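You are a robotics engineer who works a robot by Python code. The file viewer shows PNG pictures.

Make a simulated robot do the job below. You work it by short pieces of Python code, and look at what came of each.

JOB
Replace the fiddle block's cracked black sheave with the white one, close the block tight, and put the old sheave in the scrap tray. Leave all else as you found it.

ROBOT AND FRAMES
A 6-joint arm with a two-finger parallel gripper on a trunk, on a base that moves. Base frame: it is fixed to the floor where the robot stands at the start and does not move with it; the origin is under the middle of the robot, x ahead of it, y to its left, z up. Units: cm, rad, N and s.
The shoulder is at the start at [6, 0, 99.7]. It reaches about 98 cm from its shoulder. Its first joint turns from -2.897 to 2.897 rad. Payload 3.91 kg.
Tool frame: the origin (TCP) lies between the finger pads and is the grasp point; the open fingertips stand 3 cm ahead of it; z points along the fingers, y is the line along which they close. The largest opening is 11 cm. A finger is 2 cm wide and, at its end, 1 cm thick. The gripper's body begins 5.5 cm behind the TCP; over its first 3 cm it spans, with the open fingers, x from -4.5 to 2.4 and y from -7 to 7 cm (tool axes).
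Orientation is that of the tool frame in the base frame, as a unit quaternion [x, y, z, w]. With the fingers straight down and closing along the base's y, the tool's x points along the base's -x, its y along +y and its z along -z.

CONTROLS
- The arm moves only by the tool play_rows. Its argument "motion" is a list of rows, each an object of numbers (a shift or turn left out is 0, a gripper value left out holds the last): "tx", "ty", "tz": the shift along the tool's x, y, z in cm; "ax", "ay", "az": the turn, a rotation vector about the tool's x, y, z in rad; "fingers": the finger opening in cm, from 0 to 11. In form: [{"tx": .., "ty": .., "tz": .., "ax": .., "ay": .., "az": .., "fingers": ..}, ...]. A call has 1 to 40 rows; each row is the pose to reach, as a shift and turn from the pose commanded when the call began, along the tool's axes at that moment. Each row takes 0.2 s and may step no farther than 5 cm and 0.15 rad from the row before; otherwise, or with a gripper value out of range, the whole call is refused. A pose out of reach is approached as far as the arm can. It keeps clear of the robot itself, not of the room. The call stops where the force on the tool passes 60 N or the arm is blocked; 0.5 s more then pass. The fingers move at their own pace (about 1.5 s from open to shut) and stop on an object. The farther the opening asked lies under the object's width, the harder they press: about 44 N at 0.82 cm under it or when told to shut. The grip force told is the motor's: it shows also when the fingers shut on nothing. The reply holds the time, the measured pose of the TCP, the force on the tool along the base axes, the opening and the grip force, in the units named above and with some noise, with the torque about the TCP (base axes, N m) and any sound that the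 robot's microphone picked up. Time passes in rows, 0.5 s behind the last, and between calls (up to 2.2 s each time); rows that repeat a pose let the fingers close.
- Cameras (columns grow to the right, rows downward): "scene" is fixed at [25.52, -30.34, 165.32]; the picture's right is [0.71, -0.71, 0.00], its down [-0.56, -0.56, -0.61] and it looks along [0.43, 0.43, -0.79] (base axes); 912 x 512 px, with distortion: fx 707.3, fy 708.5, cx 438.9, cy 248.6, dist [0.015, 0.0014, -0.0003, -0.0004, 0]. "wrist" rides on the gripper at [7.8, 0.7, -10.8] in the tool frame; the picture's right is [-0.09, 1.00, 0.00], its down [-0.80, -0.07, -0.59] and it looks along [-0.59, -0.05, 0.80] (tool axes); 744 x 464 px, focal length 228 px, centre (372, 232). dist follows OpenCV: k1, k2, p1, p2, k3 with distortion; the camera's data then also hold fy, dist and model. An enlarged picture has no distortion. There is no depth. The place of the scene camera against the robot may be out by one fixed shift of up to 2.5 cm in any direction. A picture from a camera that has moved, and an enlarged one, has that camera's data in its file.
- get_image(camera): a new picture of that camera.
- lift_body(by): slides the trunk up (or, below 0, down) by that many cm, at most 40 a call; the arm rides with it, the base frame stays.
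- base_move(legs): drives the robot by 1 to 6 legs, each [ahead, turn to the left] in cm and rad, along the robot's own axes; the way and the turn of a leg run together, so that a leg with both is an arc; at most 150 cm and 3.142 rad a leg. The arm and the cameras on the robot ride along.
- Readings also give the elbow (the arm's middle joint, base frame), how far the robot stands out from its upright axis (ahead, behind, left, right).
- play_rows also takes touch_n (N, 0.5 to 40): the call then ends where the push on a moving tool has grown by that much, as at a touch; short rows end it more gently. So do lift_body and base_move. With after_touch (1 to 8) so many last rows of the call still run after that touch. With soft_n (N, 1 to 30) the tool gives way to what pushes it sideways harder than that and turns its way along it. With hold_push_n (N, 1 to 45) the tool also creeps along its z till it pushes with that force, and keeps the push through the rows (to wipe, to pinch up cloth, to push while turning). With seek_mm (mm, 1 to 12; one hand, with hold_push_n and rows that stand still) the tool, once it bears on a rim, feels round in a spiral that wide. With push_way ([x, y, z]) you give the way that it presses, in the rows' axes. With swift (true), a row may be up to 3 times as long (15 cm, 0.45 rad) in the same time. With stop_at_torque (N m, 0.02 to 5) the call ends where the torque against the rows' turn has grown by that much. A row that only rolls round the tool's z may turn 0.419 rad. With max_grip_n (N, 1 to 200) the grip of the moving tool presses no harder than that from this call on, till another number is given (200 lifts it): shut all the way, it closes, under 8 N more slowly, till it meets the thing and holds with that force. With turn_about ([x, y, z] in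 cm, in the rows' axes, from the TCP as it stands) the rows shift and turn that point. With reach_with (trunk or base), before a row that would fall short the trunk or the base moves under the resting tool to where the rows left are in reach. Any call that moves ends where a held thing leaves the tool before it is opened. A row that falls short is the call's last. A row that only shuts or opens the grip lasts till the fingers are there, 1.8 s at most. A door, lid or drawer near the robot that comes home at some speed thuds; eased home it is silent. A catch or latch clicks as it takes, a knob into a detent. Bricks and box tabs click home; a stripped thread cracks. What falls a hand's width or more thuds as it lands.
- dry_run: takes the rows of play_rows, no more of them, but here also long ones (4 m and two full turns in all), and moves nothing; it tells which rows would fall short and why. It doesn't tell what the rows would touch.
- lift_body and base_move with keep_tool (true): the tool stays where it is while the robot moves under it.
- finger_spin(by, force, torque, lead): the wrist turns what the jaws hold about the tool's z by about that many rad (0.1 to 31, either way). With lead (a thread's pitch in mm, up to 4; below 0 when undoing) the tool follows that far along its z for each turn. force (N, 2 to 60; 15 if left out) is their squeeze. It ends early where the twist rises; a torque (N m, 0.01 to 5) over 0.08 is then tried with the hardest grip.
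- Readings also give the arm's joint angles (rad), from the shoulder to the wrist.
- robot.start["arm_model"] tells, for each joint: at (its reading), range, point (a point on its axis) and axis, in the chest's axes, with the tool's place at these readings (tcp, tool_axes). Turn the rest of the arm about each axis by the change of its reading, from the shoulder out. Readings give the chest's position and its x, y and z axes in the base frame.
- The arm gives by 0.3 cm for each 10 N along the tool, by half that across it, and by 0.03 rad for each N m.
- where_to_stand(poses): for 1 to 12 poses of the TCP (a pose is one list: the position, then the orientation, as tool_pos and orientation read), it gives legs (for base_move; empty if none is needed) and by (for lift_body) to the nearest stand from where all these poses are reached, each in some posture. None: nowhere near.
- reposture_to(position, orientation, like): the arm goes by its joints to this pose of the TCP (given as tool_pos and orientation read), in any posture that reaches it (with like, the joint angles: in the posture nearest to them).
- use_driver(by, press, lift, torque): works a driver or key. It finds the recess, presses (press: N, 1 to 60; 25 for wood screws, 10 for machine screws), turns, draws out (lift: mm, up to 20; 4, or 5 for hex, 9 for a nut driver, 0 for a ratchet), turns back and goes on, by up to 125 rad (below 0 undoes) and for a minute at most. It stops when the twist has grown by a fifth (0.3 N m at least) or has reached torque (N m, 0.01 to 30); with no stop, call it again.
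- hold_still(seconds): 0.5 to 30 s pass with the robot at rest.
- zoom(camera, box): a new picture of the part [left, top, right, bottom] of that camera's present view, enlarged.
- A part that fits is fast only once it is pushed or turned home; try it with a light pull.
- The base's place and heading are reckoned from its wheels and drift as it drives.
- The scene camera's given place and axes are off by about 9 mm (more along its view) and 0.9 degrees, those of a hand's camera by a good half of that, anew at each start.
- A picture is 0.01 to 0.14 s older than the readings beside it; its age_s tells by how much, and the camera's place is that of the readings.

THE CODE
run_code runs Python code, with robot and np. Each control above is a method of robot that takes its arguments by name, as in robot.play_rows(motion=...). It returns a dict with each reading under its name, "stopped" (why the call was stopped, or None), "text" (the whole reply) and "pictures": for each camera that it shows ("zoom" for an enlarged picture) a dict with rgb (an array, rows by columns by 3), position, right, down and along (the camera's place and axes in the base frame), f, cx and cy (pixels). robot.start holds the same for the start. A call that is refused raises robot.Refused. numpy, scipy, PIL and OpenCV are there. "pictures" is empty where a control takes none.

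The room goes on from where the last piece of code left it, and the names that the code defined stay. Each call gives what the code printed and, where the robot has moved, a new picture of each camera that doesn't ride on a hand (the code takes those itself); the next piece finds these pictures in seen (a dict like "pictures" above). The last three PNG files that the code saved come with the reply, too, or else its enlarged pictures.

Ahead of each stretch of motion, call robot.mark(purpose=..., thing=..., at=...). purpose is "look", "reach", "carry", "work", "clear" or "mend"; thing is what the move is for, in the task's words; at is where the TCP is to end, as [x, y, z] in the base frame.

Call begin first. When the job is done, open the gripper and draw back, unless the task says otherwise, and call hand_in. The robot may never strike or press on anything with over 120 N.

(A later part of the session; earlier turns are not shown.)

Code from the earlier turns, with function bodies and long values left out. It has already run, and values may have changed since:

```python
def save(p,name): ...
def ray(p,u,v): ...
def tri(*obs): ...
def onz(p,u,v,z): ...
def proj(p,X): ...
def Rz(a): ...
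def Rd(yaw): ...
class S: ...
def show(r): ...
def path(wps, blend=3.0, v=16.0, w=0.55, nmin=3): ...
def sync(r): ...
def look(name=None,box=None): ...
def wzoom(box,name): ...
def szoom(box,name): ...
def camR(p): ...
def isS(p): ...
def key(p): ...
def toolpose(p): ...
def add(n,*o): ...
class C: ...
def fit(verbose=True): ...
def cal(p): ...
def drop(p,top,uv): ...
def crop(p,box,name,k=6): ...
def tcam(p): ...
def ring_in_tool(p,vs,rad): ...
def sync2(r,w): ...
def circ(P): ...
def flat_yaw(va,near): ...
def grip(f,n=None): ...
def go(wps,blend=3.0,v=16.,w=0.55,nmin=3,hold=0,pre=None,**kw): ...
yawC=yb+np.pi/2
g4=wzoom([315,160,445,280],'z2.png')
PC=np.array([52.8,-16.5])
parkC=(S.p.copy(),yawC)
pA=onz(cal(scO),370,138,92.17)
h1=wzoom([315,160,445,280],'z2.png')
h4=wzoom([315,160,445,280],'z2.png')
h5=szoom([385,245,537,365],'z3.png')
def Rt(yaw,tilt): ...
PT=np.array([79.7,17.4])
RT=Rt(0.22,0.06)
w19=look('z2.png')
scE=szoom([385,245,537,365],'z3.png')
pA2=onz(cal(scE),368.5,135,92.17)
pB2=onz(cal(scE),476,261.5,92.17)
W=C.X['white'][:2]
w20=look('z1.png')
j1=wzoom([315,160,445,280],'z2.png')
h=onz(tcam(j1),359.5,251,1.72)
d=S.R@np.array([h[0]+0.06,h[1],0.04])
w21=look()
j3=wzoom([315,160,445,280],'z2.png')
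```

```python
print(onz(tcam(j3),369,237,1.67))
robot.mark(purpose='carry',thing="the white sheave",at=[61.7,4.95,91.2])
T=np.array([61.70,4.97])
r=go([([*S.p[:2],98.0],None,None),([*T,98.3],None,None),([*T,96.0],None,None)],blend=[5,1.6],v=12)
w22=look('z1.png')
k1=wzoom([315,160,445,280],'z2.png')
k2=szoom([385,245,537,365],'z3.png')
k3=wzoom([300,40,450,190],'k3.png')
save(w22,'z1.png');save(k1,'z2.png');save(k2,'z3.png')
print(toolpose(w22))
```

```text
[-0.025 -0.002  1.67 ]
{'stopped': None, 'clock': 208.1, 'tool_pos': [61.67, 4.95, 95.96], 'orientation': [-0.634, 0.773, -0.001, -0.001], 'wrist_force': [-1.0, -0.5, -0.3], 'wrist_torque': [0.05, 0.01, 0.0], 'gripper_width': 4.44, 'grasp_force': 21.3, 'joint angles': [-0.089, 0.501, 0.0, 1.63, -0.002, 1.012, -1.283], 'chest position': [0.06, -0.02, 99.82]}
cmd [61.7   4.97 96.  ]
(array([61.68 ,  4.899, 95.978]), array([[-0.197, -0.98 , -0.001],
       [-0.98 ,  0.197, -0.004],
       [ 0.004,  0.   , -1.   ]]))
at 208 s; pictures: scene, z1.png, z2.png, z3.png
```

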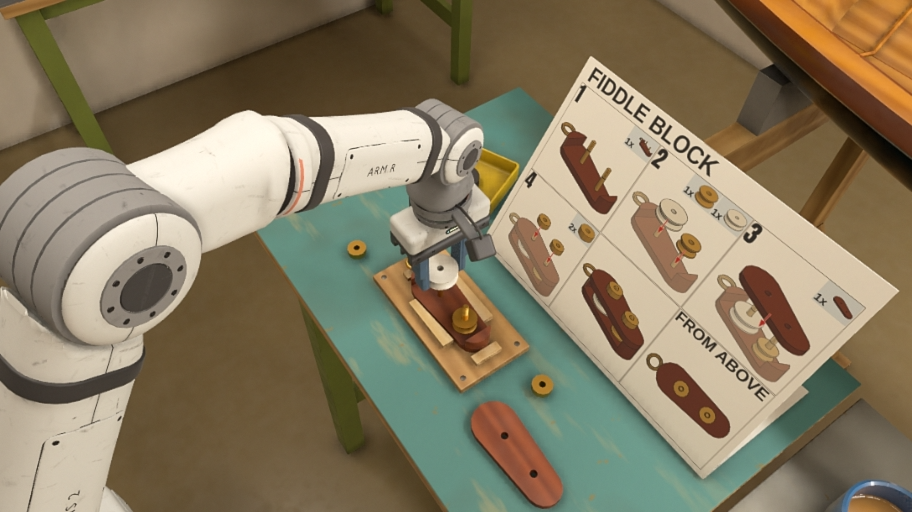

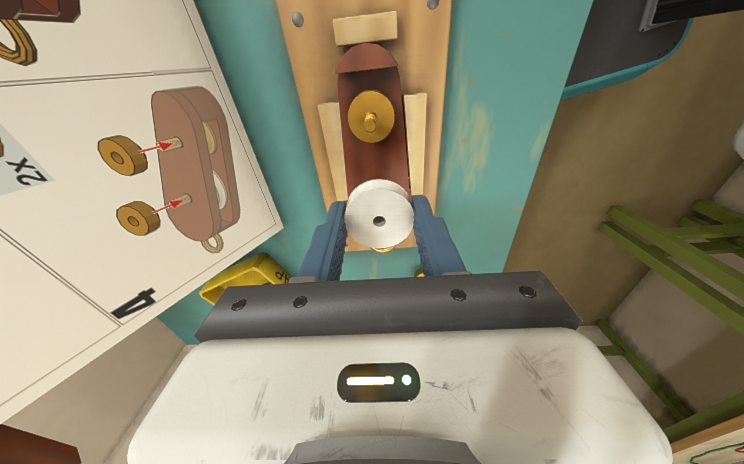

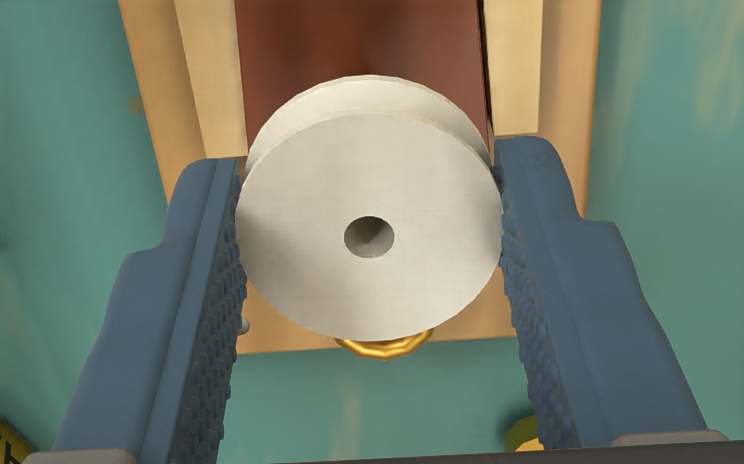

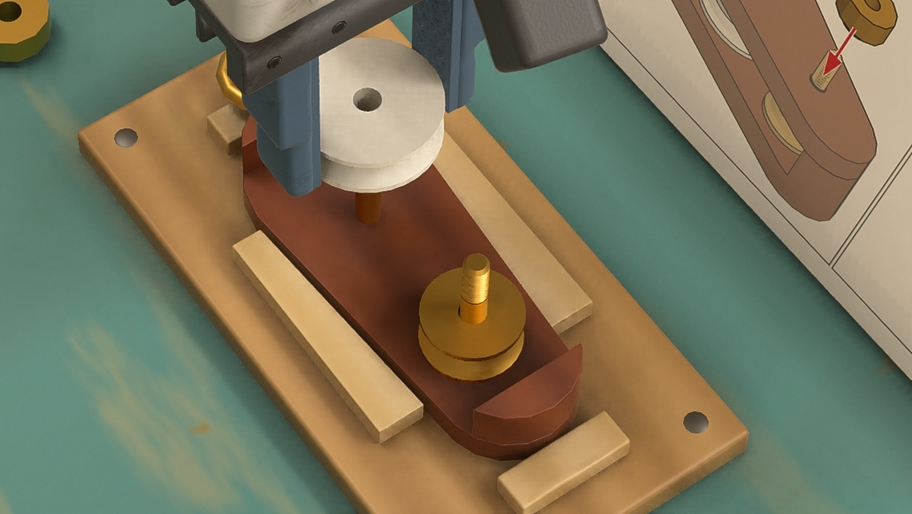

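```python
print('scene: hole',onz(cal(k2),367.5,99.5,94.3),'pin',onz(cal(scE),368.5,135,92.3),'black hole',onz(cal(h5),372.5,93,94.42))
print('black pin base in tool',onz(tcam(h4),371,80,96.1-88.03))
print('cradle hole h3: then',onz(tcam(h4),245,325,96.1-87.05),'now',onz(tcam(k1),239,326,95.97-87.05))
save(k3,'z1.png')
```

```text
scene: hole [61.592  4.761 94.3  ] pin [61.703  4.824 92.3  ] black hole [61.801  4.761 94.42 ]
black pin base in tool [0.046 0.131 8.07 ]
cradle hole h3: then [-7.604 -4.013  9.05 ] now [-7.525 -4.163  8.92 ]
at 208 s; pictures: z1.png
```

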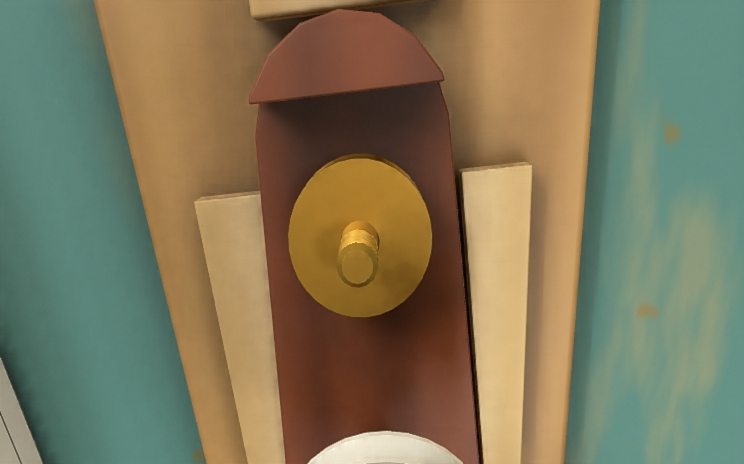

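```python
bt=onz(tcam(k3),357,267,3.67); ax2=(pA2-pB2); ax2/=np.linalg.norm(ax2)
dw=(S.R@(bt-np.array([-0.025,0,0]))+5.49*ax2)[:2]; print(bt,dw)
d=(dw+np.array([0.11,0.06]))/2; print(d)
assert np.linalg.norm(d)<0.3
T=S.p[:2]+d
r=go([([*T,95.7],None,None),([*T,90.9],None,None)],blend=0.1,v=1.8,touch_n=5)
w23=look()
k4=wzoom([315,160,445,280],'z2.png')
k5=szoom([385,245,537,365],'z3.png')
print(toolpose(w23))
```

```text
[ 5.349 -0.152  3.67 ] [0.094 0.098]
[0.102 0.079]
{'stopped': "stopped in row 9: the force on the tool changed by as much as was asked; the commanded pose now lies on the row's line, as far along as the tool got", 'clock': 210.5, 'tool_pos': [61.9, 5.02, 93.77], 'orientation': [-0.634, 0.773, -0.001, -0.001], 'wrist_force': [-1.3, -0.1, 1.2], 'wrist_torque': [-0.01, -0.01, 0.01], 'gripper_width': 4.44, 'grasp_force': 22.0, 'joint angles': [-0.091, 0.529, 0.0, 1.646, -0.002, 0.967, -1.281], 'chest position': [0.04, -0.03, 99.82]}
cmd [61.802  5.049 93.77 ]
(array([61.738,  5.046, 93.845]), array([[-0.197, -0.98 , -0.   ],
       [-0.98 ,  0.197, -0.003],
       [ 0.003, -0.   , -1.   ]]))
at 210 s; pictures: scene, z2.png, z3.png
```

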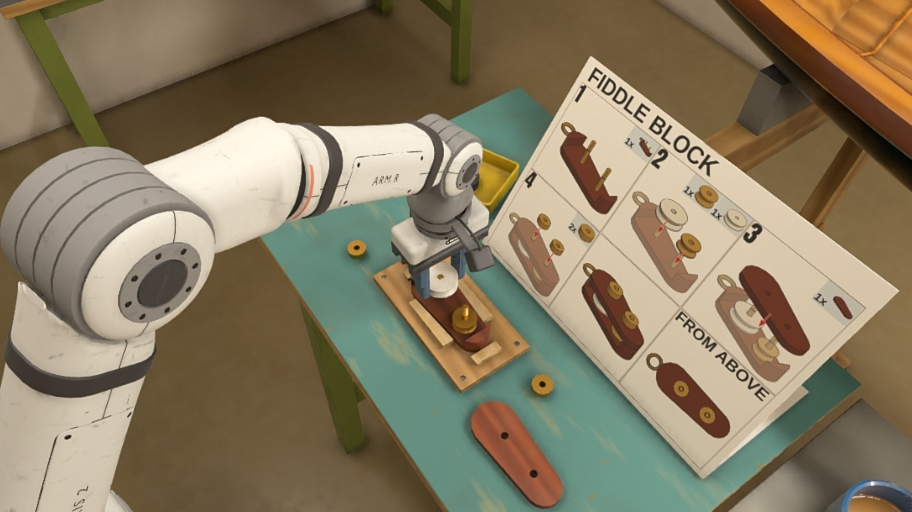

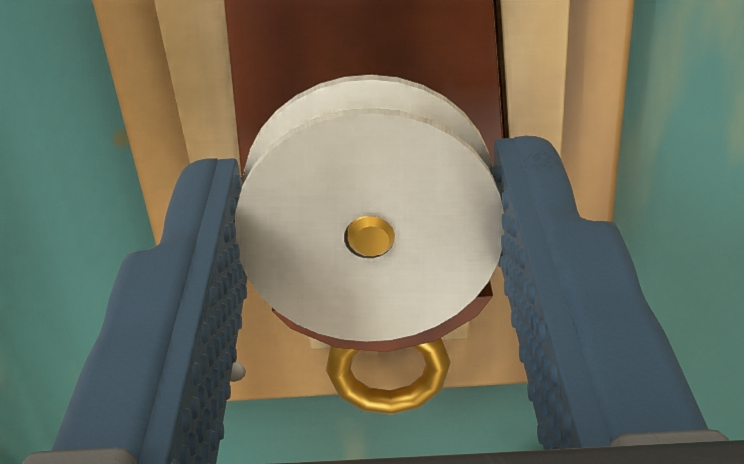

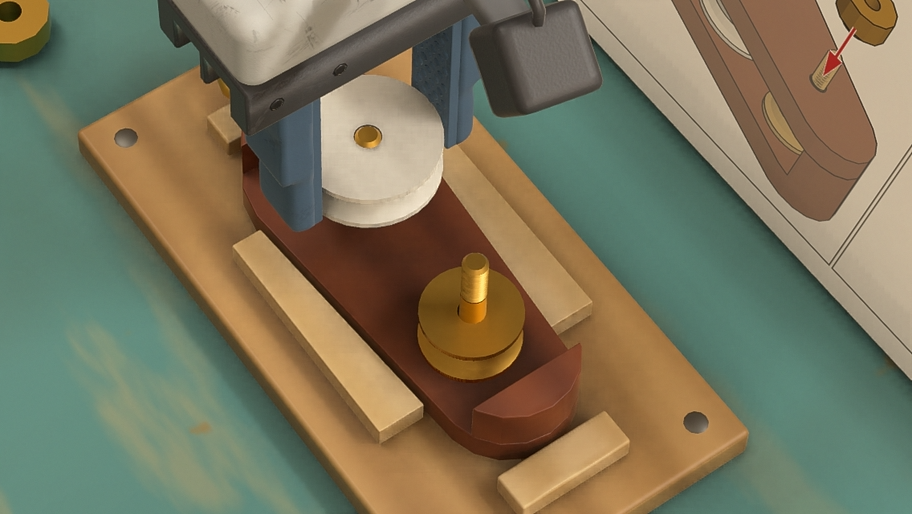

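```python
T=(S.p+S.R@np.array([0.02,0.06,0]))[:2]
r=go([([*T,93.72],None,None),([*T,90.9],None,None)],blend=0.03,v=1.2,touch_n=7)
w24=look()
k4=wzoom([315,160,445,280],'z2.png')
k5=szoom([385,245,537,365],'z3.png')
print(toolpose(w24))
```

```text
{'stopped': "stopped in row 4: the force on the tool changed by as much as was asked; the commanded pose now lies on the row's line, as far along as the tool got", 'clock': 211.9, 'tool_pos': [61.88, 5.03, 93.77], 'orientation': [-0.634, 0.773, -0.001, -0.001], 'wrist_force': [0.0, -0.4, 1.0], 'wrist_torque': [-0.05, -0.01, -0.04], 'gripper_width': 4.44, 'grasp_force': 21.3, 'joint angles': [-0.091, 0.529, 0.0, 1.648, -0.002, 0.965, -1.281], 'chest position': [0.04, -0.03, 99.81]}
cmd [61.802  5.049 93.77 ]
(array([61.712,  5.055, 93.845]), array([[-0.197, -0.98 , -0.   ],
       [-0.98 ,  0.197, -0.003],
       [ 0.003, -0.001, -1.   ]]))
at 212 s; pictures: scene, z2.png, z3.png
```

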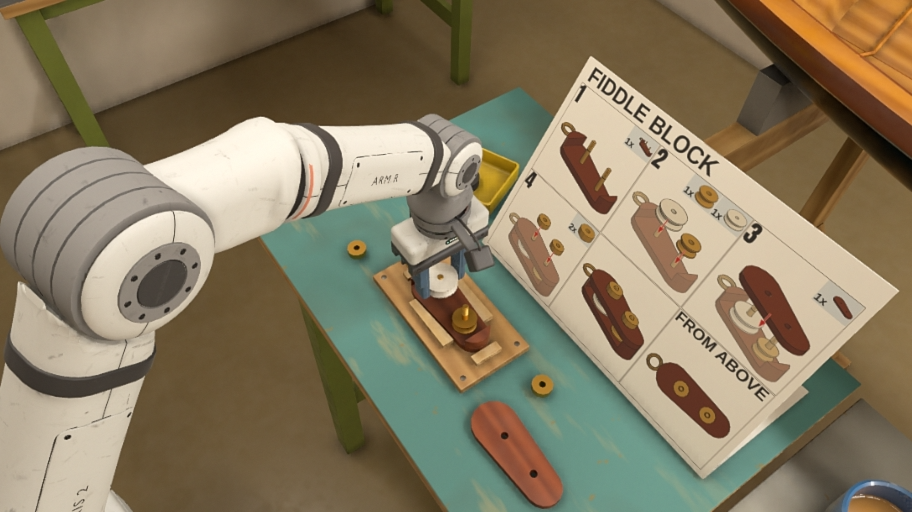

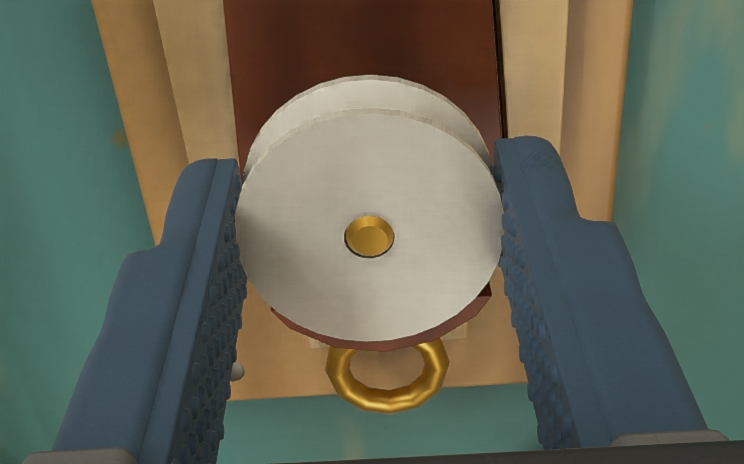

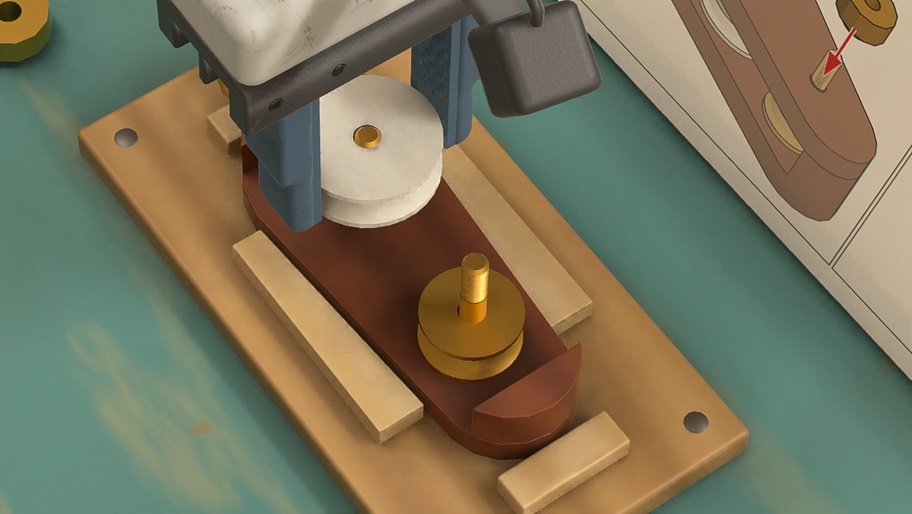

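```python
crop(k4,(330,200,410,275),'z1.png',10)
crop(scE,(335,115,405,235),'z2.png',7)
crop(h1,(320,200,430,375),'z3.png',5)
```

```text
at 212 s; pictures: z1.png, z2.png, z3.png
```

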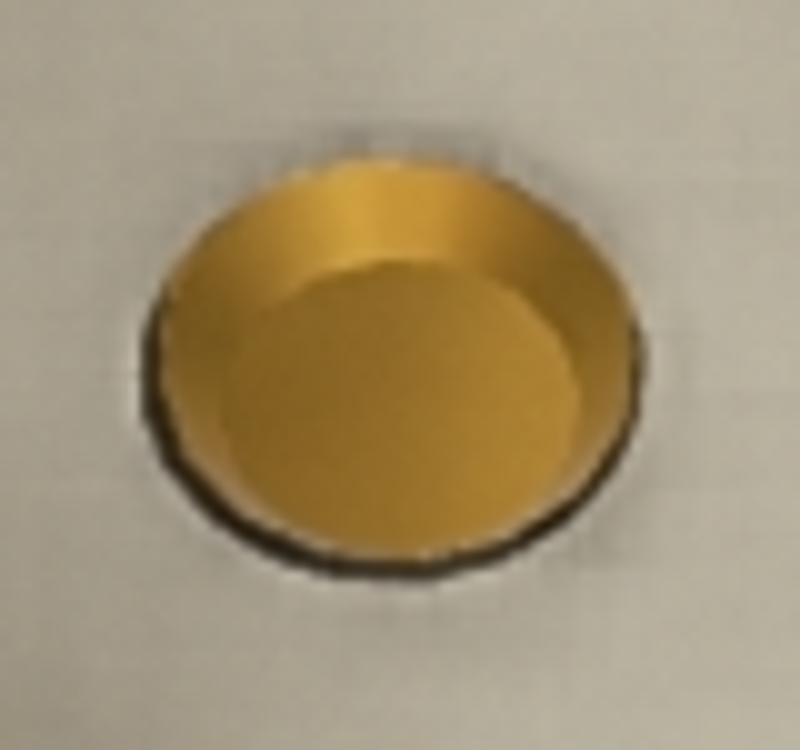

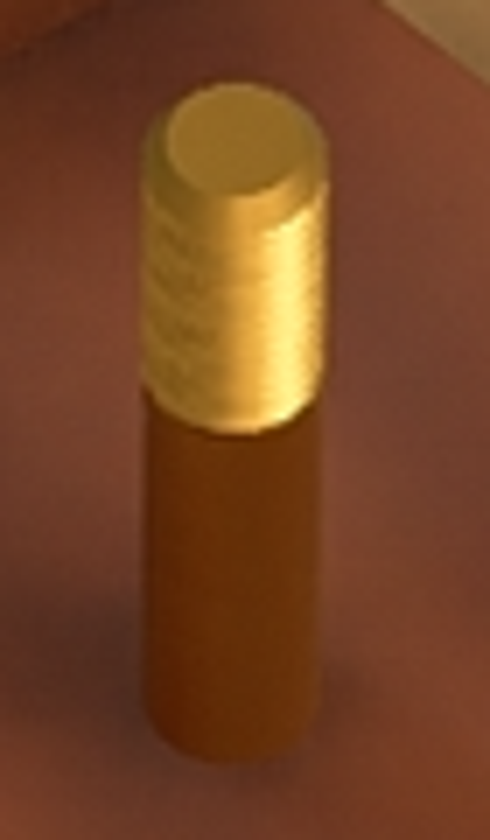

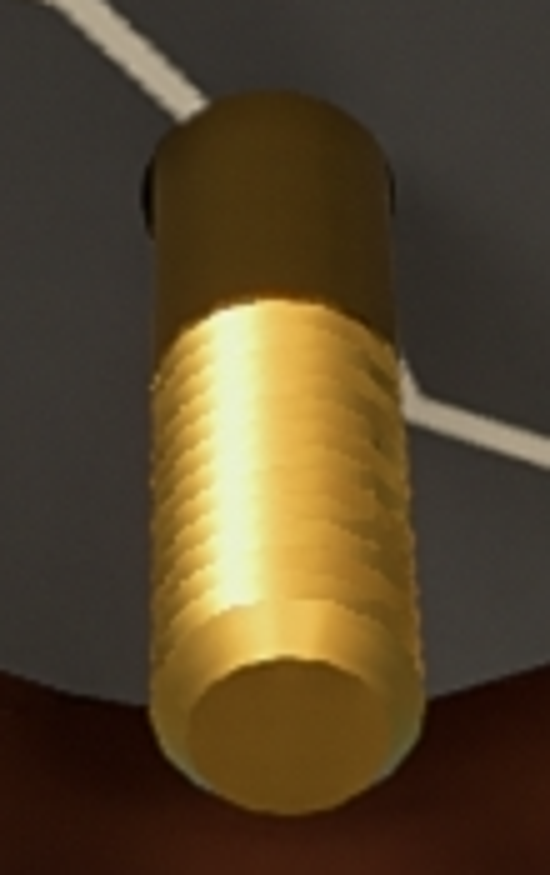

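```python
S.p[:2]=T
T=(S.p+S.R@np.array([0.065,0.015,0]))[:2]
rows=[dict(tx=0.065,ty=0.015,tz=0.0),dict(tx=0.065,ty=0.015,tz=0.04)]+[dict(tx=0.065,ty=0.015,tz=float(z)) for z in np.r_[0.15,np.arange(0.35,2.95,0.3)]]
z0=S.p[2]
r=robot.play_rows(motion=rows,touch_n=7); S.last=r; show(r)
w25=look()
S.p=np.array([*T,(r['tool_pos'][2]+toolpose(w25)[0][2])/2 if r['stopped'] else z0-rows[-1]['tz']])
k4=wzoom([315,160,445,280],'z2.png')
k5=szoom([385,245,537,365],'z3.png')
print(toolpose(w25),S.p)
```

```text
{'stopped': None, 'clock': 214.6, 'tool_pos': [61.61, 4.92, 91.06], 'orientation': [-0.634, 0.773, -0.002, 0.0], 'wrist_force': [1.2, -0.9, 4.9], 'wrist_torque': [-0.05, 0.0, 0.01], 'gripper_width': 4.44, 'grasp_force': 21.1, 'joint angles': [-0.091, 0.562, 0.0, 1.672, -0.003, 0.906, -1.281], 'chest position': [0.02, -0.04, 99.83]}
(array([61.75 ,  4.892, 91.291]), array([[-0.197, -0.98 ,  0.001],
       [-0.98 ,  0.197, -0.003],
       [ 0.003, -0.001, -1.   ]])) [61.712  4.981 91.02 ]
at 215 s; pictures: scene, z2.png, z3.png
```

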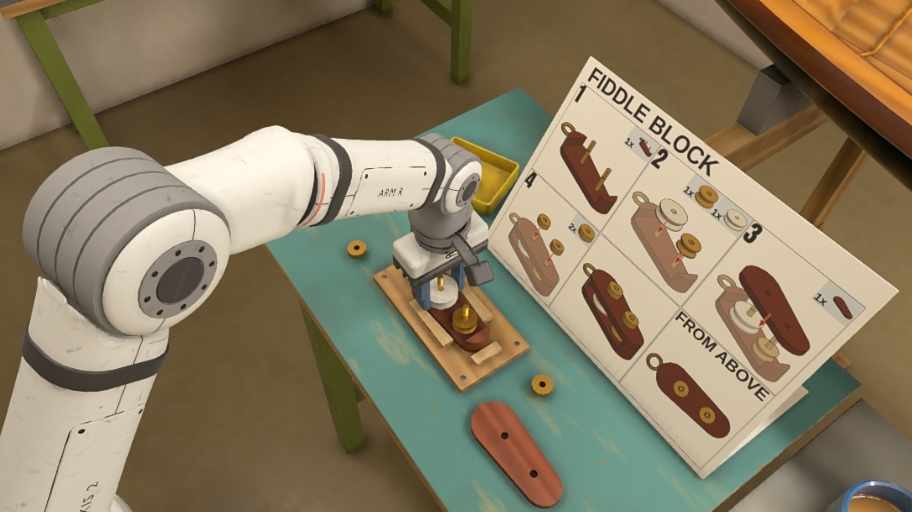

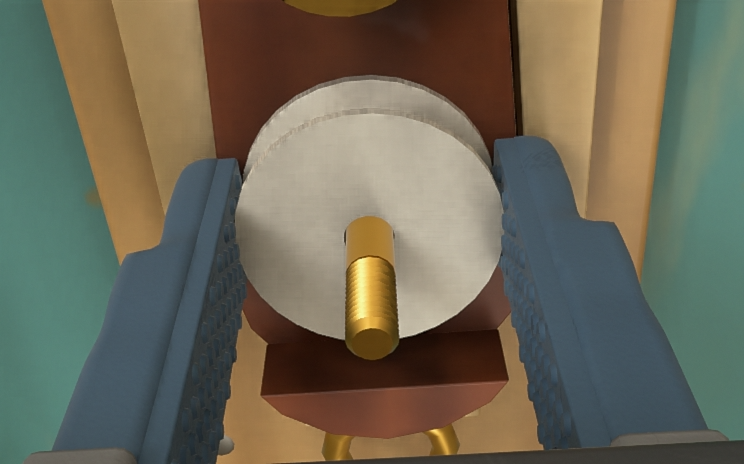

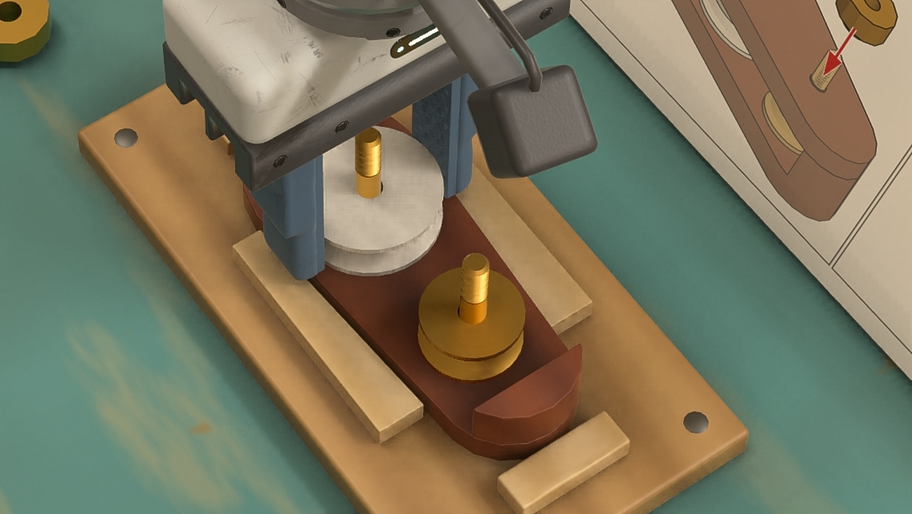

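```python
robot.mark(purpose='clear',thing="the white sheave",at=[*S.p[:2],96])
grip(6.4)
robot.mark(purpose='reach',thing="the fiddle block's top cheek",at=list(parkC[0]))
r=go([([*S.p[:2],98.3],None,6.8),([*PC,98.0],None,7.0),([*PC,89.0],None,7.0)],blend=[2.3,4.5],v=12)
w26=look()
m1=wzoom([315,160,445,280],'z2.png')
scW=szoom([385,245,537,365],'z3.png')
print(toolpose(w26))
```

```text
{'stopped': None, 'clock': 215.7, 'tool_pos': [61.65, 4.92, 91.02], 'orientation': [-0.634, 0.773, -0.001, -0.001], 'wrist_force': [-0.3, -0.2, -0.5], 'wrist_torque': [0.0, -0.05, -0.06], 'gripper_width': 6.44, 'grasp_force': 0.1, 'joint angles': [-0.091, 0.562, 0.0, 1.672, -0.002, 0.908, -1.283], 'chest position': [0.05, -0.03, 99.82]}
{'stopped': None, 'clock': 219.8, 'tool_pos': [52.8, -16.78, 89.1], 'orientation': [-0.634, 0.773, 0.0, 0.0], 'wrist_force': [0.0, 0.0, -0.5], 'wrist_torque': [-0.01, -0.01, 0.02], 'gripper_width': 7.04, 'grasp_force': 0.0, 'joint angles': [0.342, 0.464, 0.0, 1.911, 0.002, 0.766, -1.717], 'chest position': [0.03, -0.03, 99.82]}
cmd [ 52.8 -16.5  89. ]
(array([ 52.738, -16.724,  89.22 ]), array([[-0.195, -0.981,  0.   ],
       [-0.981,  0.195, -0.003],
       [ 0.003, -0.001, -1.   ]]))
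at 220 s; pictures: scene, z2.png, z3.png
```

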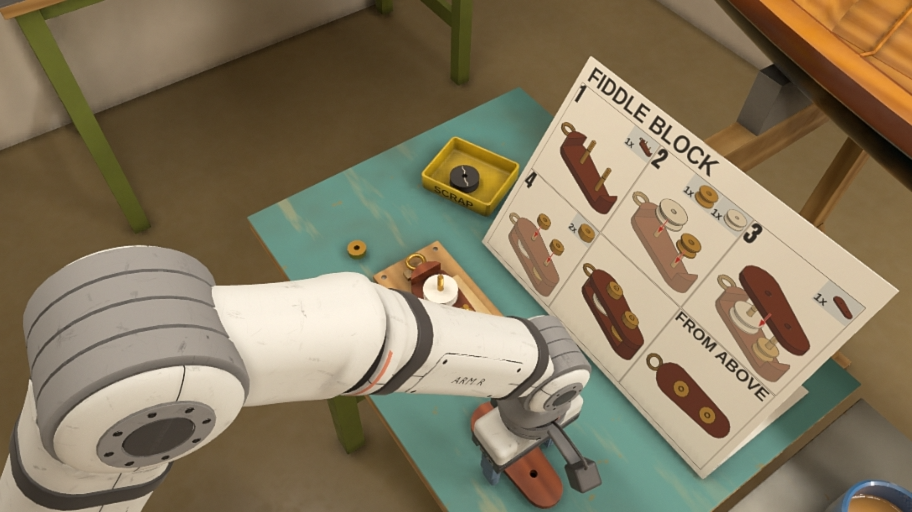

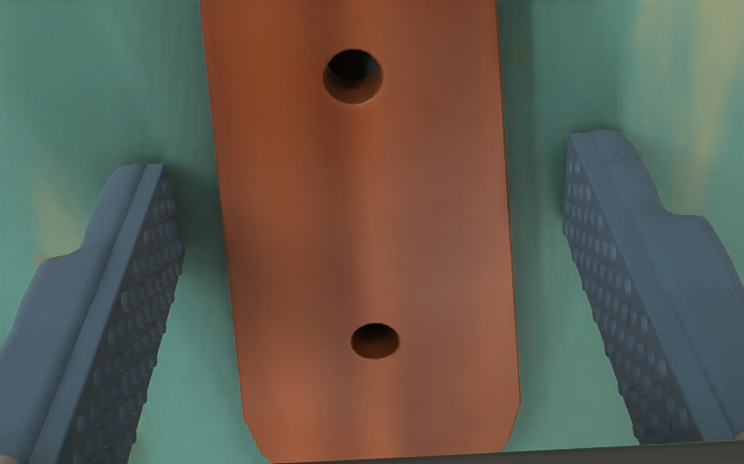

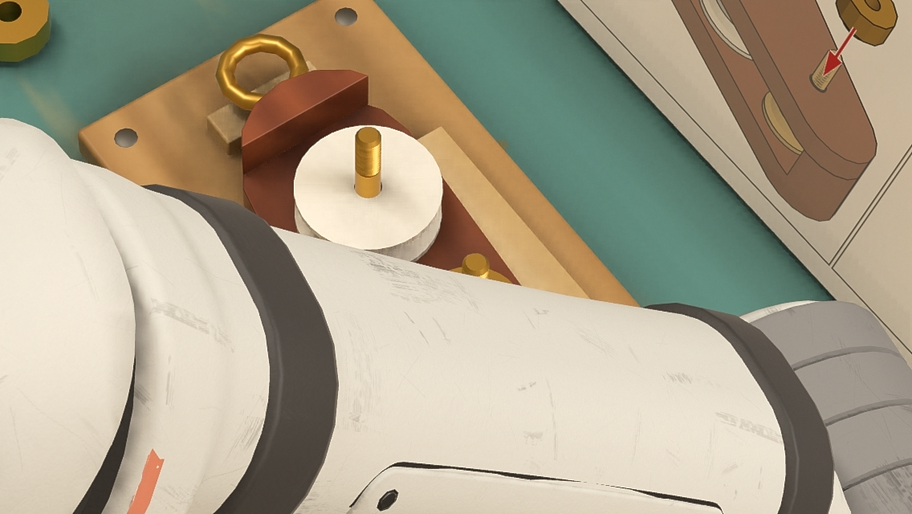

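```python
r=go([(S.p+S.R@np.array([0,-0.07,0.1]),None,5.6)],nmin=3,max_grip_n=25)
grip(0,25)
w27=look()
m2=wzoom([315,160,445,280],'z2.png')
print(toolpose(w27))
crop(scW,(345,118,395,168),'z1.png',12); crop(scW,(450,240,500,290),'z3.png',12)
```

```text
{'stopped': None, 'clock': 220.9, 'tool_pos': [52.89, -16.52, 89.0], 'orientation': [-0.634, 0.773, 0.0, -0.001], 'wrist_force': [0.6, 0.1, -0.1], 'wrist_torque': [-0.02, -0.04, -0.01], 'gripper_width': 5.65, 'grasp_force': 0.1, 'joint angles': [0.34, 0.469, 0.0, 1.906, 0.0, 0.768, -1.714], 'chest position': [0.05, -0.03, 99.82]}
cmd [ 52.869 -16.514  88.9  ]
{'stopped': None, 'clock': 221.8, 'tool_pos': [52.9, -16.51, 89.01], 'orientation': [-0.634, 0.773, 0.0, -0.001], 'wrist_force': [-0.3, -0.8, 0.0], 'wrist_torque': [0.0, -0.01, 0.01], 'gripper_width': 5.13, 'grasp_force': 26.2, 'joint angles': [0.34, 0.469, 0.0, 1.906, 0.0, 0.77, -1.714], 'chest position': [0.04, -0.03, 99.82]}
(array([ 53.003, -16.658,  89.102]), array([[-0.194, -0.981, -0.004],
       [-0.981,  0.194, -0.001],
       [ 0.002,  0.003, -1.   ]]))
at 222 s; pictures: scene, z2.png, z1.png, z3.png
```

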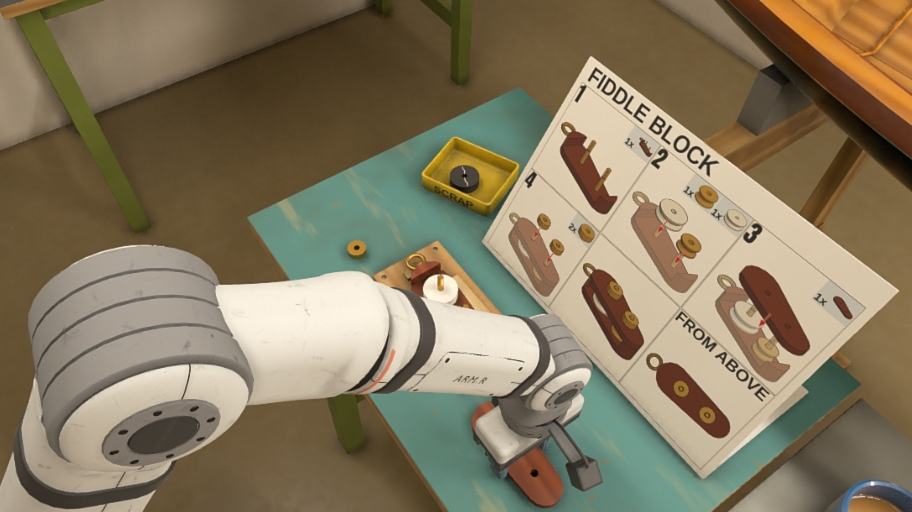

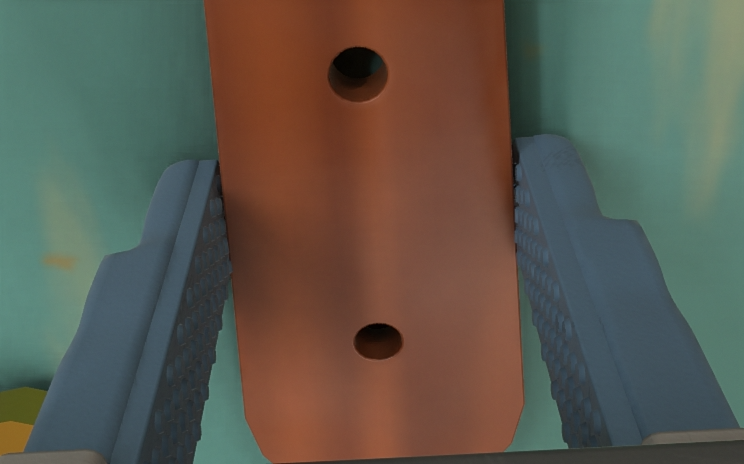

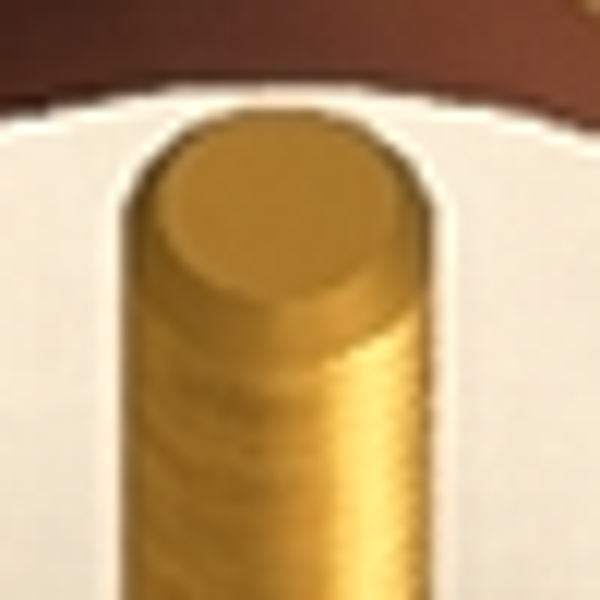

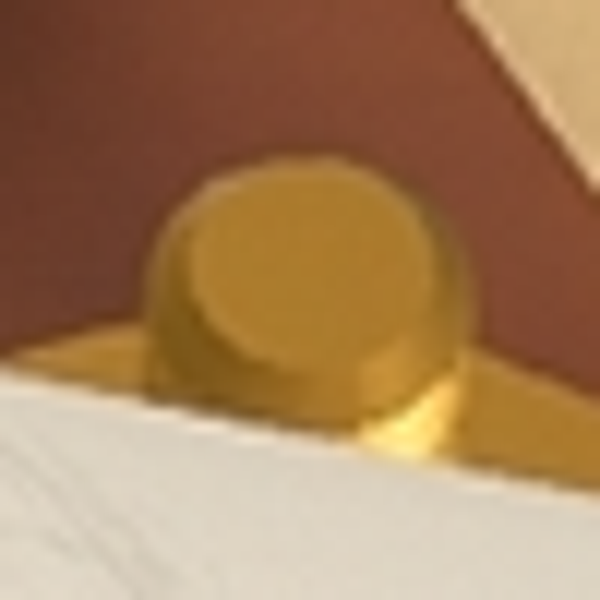

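```python
from scipy.optimize import brentq
def holes(p,b,a):
    z=brentq(lambda z:np.linalg.norm(onz(tcam(p),*b,z)-onz(tcam(p),*a,z))-5.5,0,5); return onz(tcam(p),*b,z),onz(tcam(p),*a,z)
print(holes(g4,(358,78),(379,347)))
hb,ha=holes(m2,(358,74),(378,341)); print(hb,ha)
qA=onz(cal(scW),368.1,135,92.3); qB=onz(cal(scW),475.9,261.8,92.3); print(qA,qB)
a_pin=np.arctan2(*(qA-qB)[[1,0]]); dd=S.R@(ha-hb); a_h=np.arctan2(dd[1],dd[0]); print(a_pin,a_h)
yaw2=yawC+a_pin-a_h
T=((qA+qB)/2-Rd(yaw2)@((ha+hb)/2))[:2]+[0.02,0.12]; print(T,yaw2-yawC)
robot.mark(purpose='carry',thing="the fiddle block's top cheek",at=[*T,92.7])
r=go([([*S.p[:2],98.0],None,None),([*T,98.2],Rd(yaw2),None),([*T,95.9],Rd(yaw2),None)],blend=[3.2,1.6],v=12)
w28=look('z1.png')
n1=wzoom([315,160,445,280],'z2.png')
n2=szoom([385,245,537,365],'z3.png')
print(toolpose(w28))
```

```text
(array([2.618, 0.008, 2.164]), array([-2.882,  0.008,  2.164]))
[2.598 0.007 2.368] [-2.902 -0.009  2.368]
[61.694  4.833 92.3  ] [60.697 -0.532 92.3  ]
1.3870178924597414 1.3693942100770082
[61.188  2.122] 0.017623682382733152
{'stopped': None, 'clock': 225.2, 'tool_pos': [61.16, 2.22, 95.94], 'orientation': [-0.641, 0.767, 0.0, -0.001], 'wrist_force': [0.3, -0.2, 0.1], 'wrist_torque': [-0.02, 0.03, 0.0], 'gripper_width': 5.13, 'grasp_force': 25.8, 'joint angles': [-0.042, 0.489, 0.0, 1.653, -0.003, 1.002, -1.347], 'chest position': [0.05, -0.03, 99.82]}
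cmd [61.188  2.122 95.9  ]
(array([61.236,  2.105, 95.91 ]), array([[-0.178, -0.984, -0.001],
       [-0.984,  0.178, -0.006],
       [ 0.006,  0.   , -1.   ]]))
at 225 s; pictures: scene, z1.png, z2.png, z3.png
```

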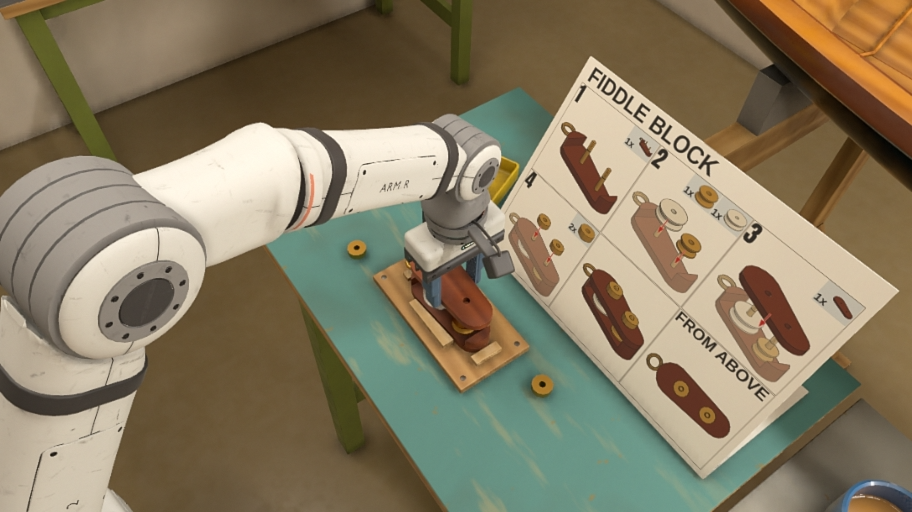

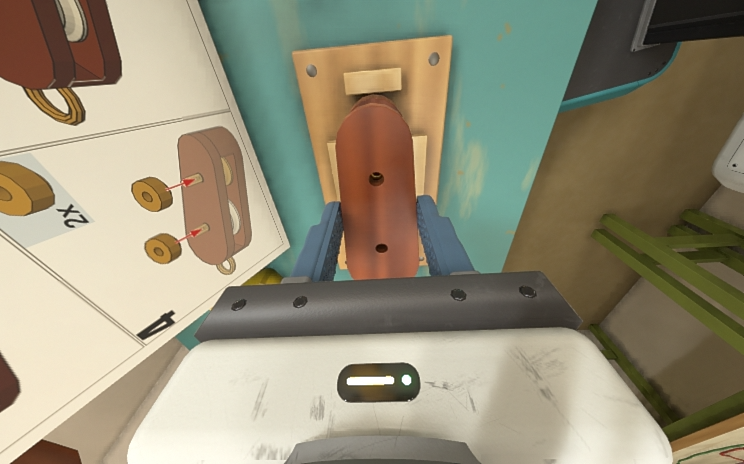

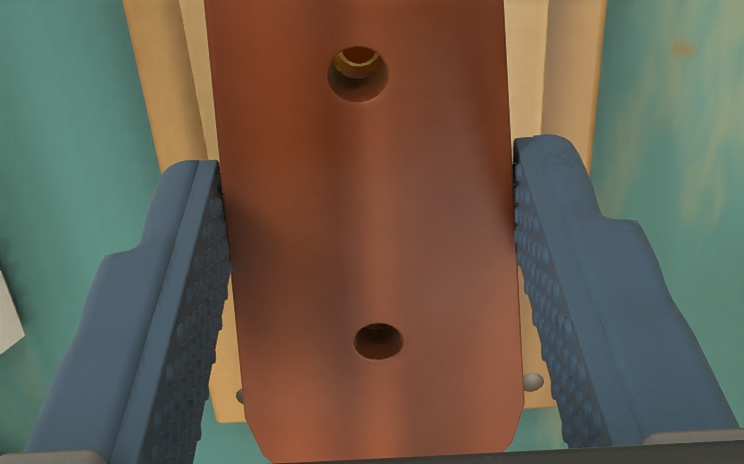

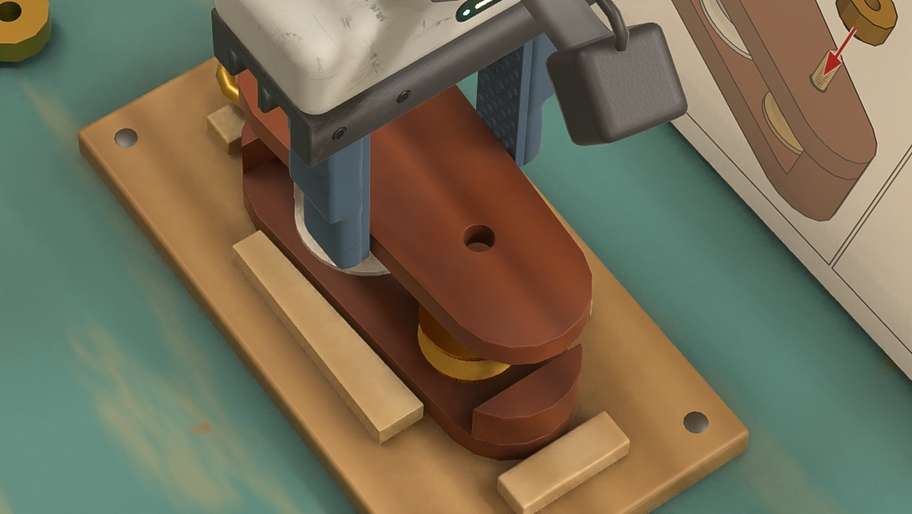

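```python
print('scene hole B',onz(cal(n2),479.5,238,93.6),onz(cal(n2),479.5,238,93.75),'pin',qB)
print('tri hole B',tri((cal(n2),479.5,238),(cal(n1),358,74)))
print('pin B far edge in tool',onz(tcam(n1),357.5,67,3.75))
n3=wzoom([280,20,470,140],'z1.png')
crop(n1,(318,35,398,110),'z2.png',10)
crop(g4,(318,35,398,110),'z3.png',10)
```

```text
scene hole B [60.727 -0.592 93.6  ] [60.653 -0.655 93.75 ] pin [60.697 -0.532 92.3  ]
tri hole B (array([60.764, -0.511, 93.538]), [0.05, 0.05])
pin B far edge in tool [ 2.149 -0.031  3.75 ]
at 225 s; pictures: z1.png, z2.png, z3.png
```

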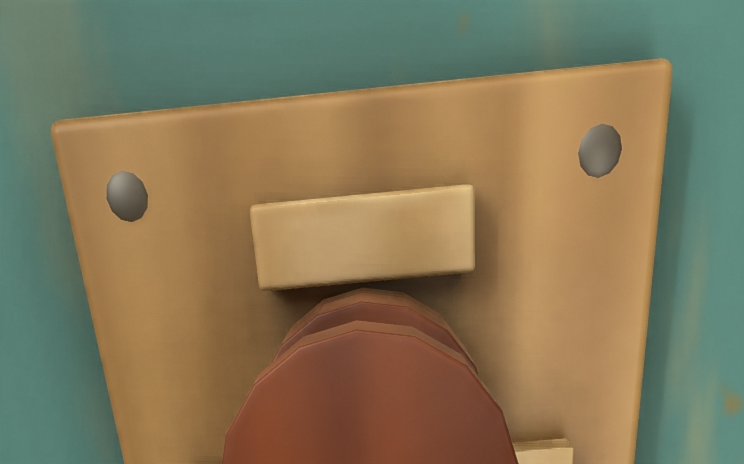

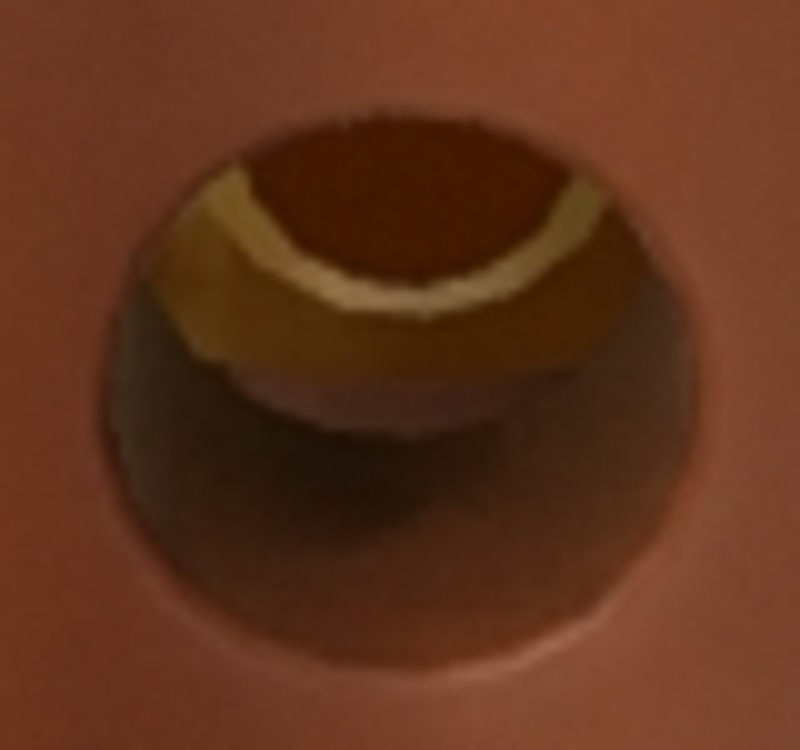

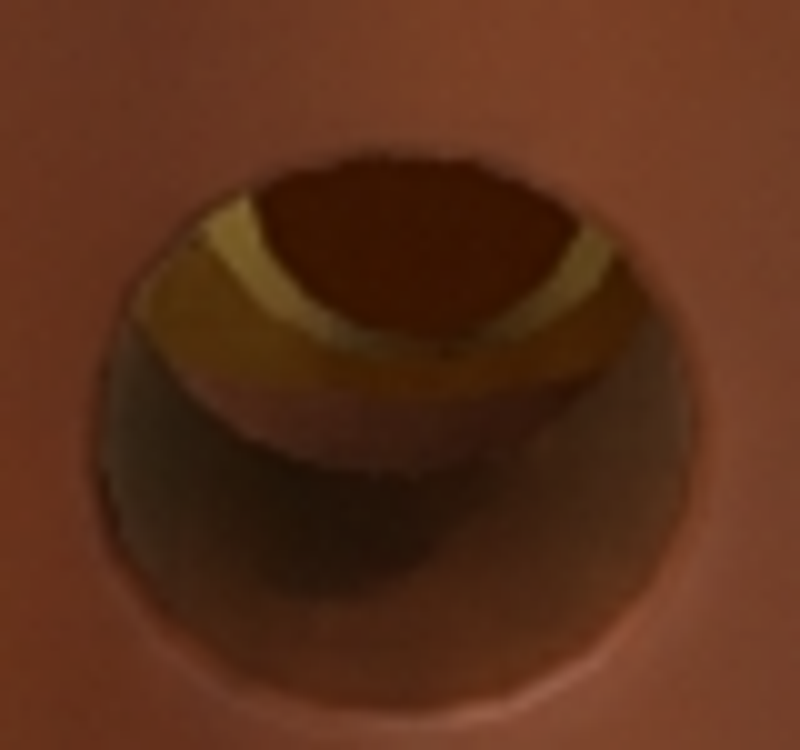

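```python
T=(S.p+S.R@np.array([-0.04,0.0,0]))[:2]
r=go([([*T,95.7],None,None),([*T,92.6],None,None)],blend=0.1,v=1.5,touch_n=6)
w29=look()
n4=wzoom([315,160,445,280],'z2.png')
n5=szoom([385,245,537,365],'z3.png')
print(toolpose(w29))
```

```text
{'stopped': "stopped in row 11: the force on the tool changed by as much as was asked; the commanded pose now lies on the row's line, as far along as the tool got", 'clock': 227.9, 'tool_pos': [61.27, 2.03, 93.8], 'orientation': [-0.641, 0.767, 0.0, -0.001], 'wrist_force': [-0.1, 0.0, 1.3], 'wrist_torque': [0.04, -0.03, 0.0], 'gripper_width': 5.13, 'grasp_force': 26.0, 'joint angles': [-0.038, 0.513, 0.0, 1.672, -0.003, 0.958, -1.349], 'chest position': [0.04, -0.03, 99.81]}
cmd [61.195  2.161 93.799]
(array([61.096,  2.072, 93.941]), array([[-0.18 , -0.984, -0.002],
       [-0.984,  0.18 , -0.006],
       [ 0.006,  0.001, -1.   ]]))
at 228 s; pictures: scene, z2.png, z3.png
```

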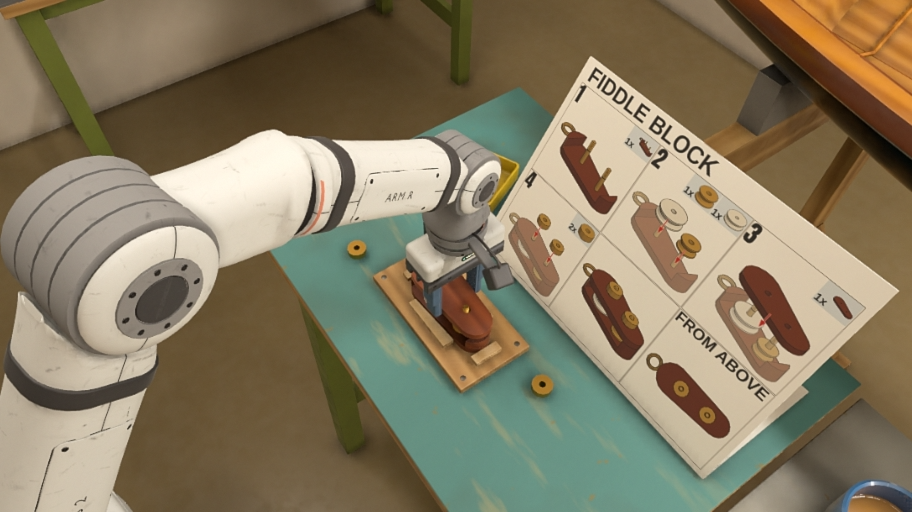

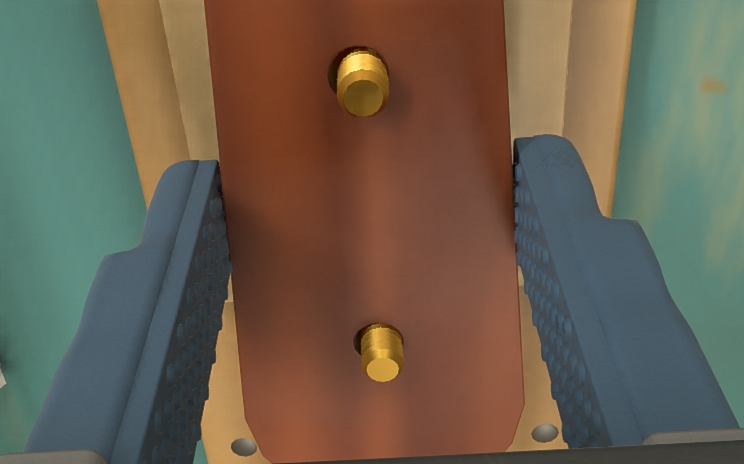

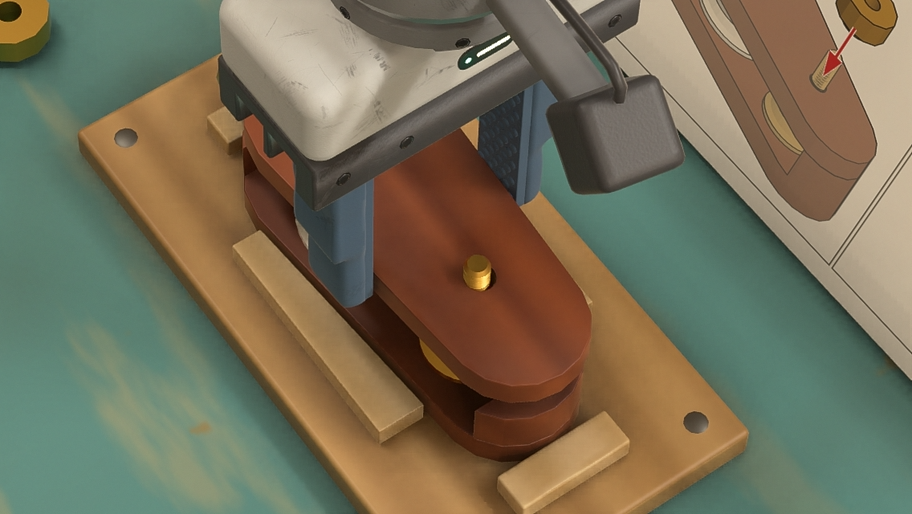

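```python
def down(tx,ty,depth,touch=7,step=0.25):
    rows=[dict(tx=tx,ty=ty,tz=0.0),dict(tx=tx,ty=ty,tz=0.04)]+[dict(tx=tx,ty=ty,tz=float(z)) for z in np.linspace(0.15,depth,int(np.ceil((depth-.15)/step))+1)]
    p=S.p+S.R@np.array([tx,ty,depth])
    r=robot.play_rows(motion=rows,touch_n=touch); S.last=r; show(r); w=look()
    if r['stopped']: p[2]=(r['tool_pos'][2]+toolpose(w)[0][2])/2
    S.p=p; print(toolpose(w)[0],S.p); return r
r=down(0.0,0.09,1.25)
n4=wzoom([315,160,445,280],'z2.png')
n5=szoom([385,245,537,365],'z3.png')
```

```text
{'stopped': None, 'clock': 229.8, 'tool_pos': [61.1, 2.22, 92.85], 'orientation': [-0.641, 0.767, 0.0, -0.001], 'wrist_force': [0.4, 0.0, 5.3], 'wrist_torque': [0.02, 0.04, 0.0], 'gripper_width': 5.13, 'grasp_force': 26.3, 'joint angles': [-0.04, 0.524, 0.0, 1.686, -0.003, 0.934, -1.347], 'chest position': [0.01, -0.03, 99.83]}
[61.065  2.101 92.778] [61.106  2.177 92.549]
at 230 s; pictures: scene, z2.png, z3.png
```

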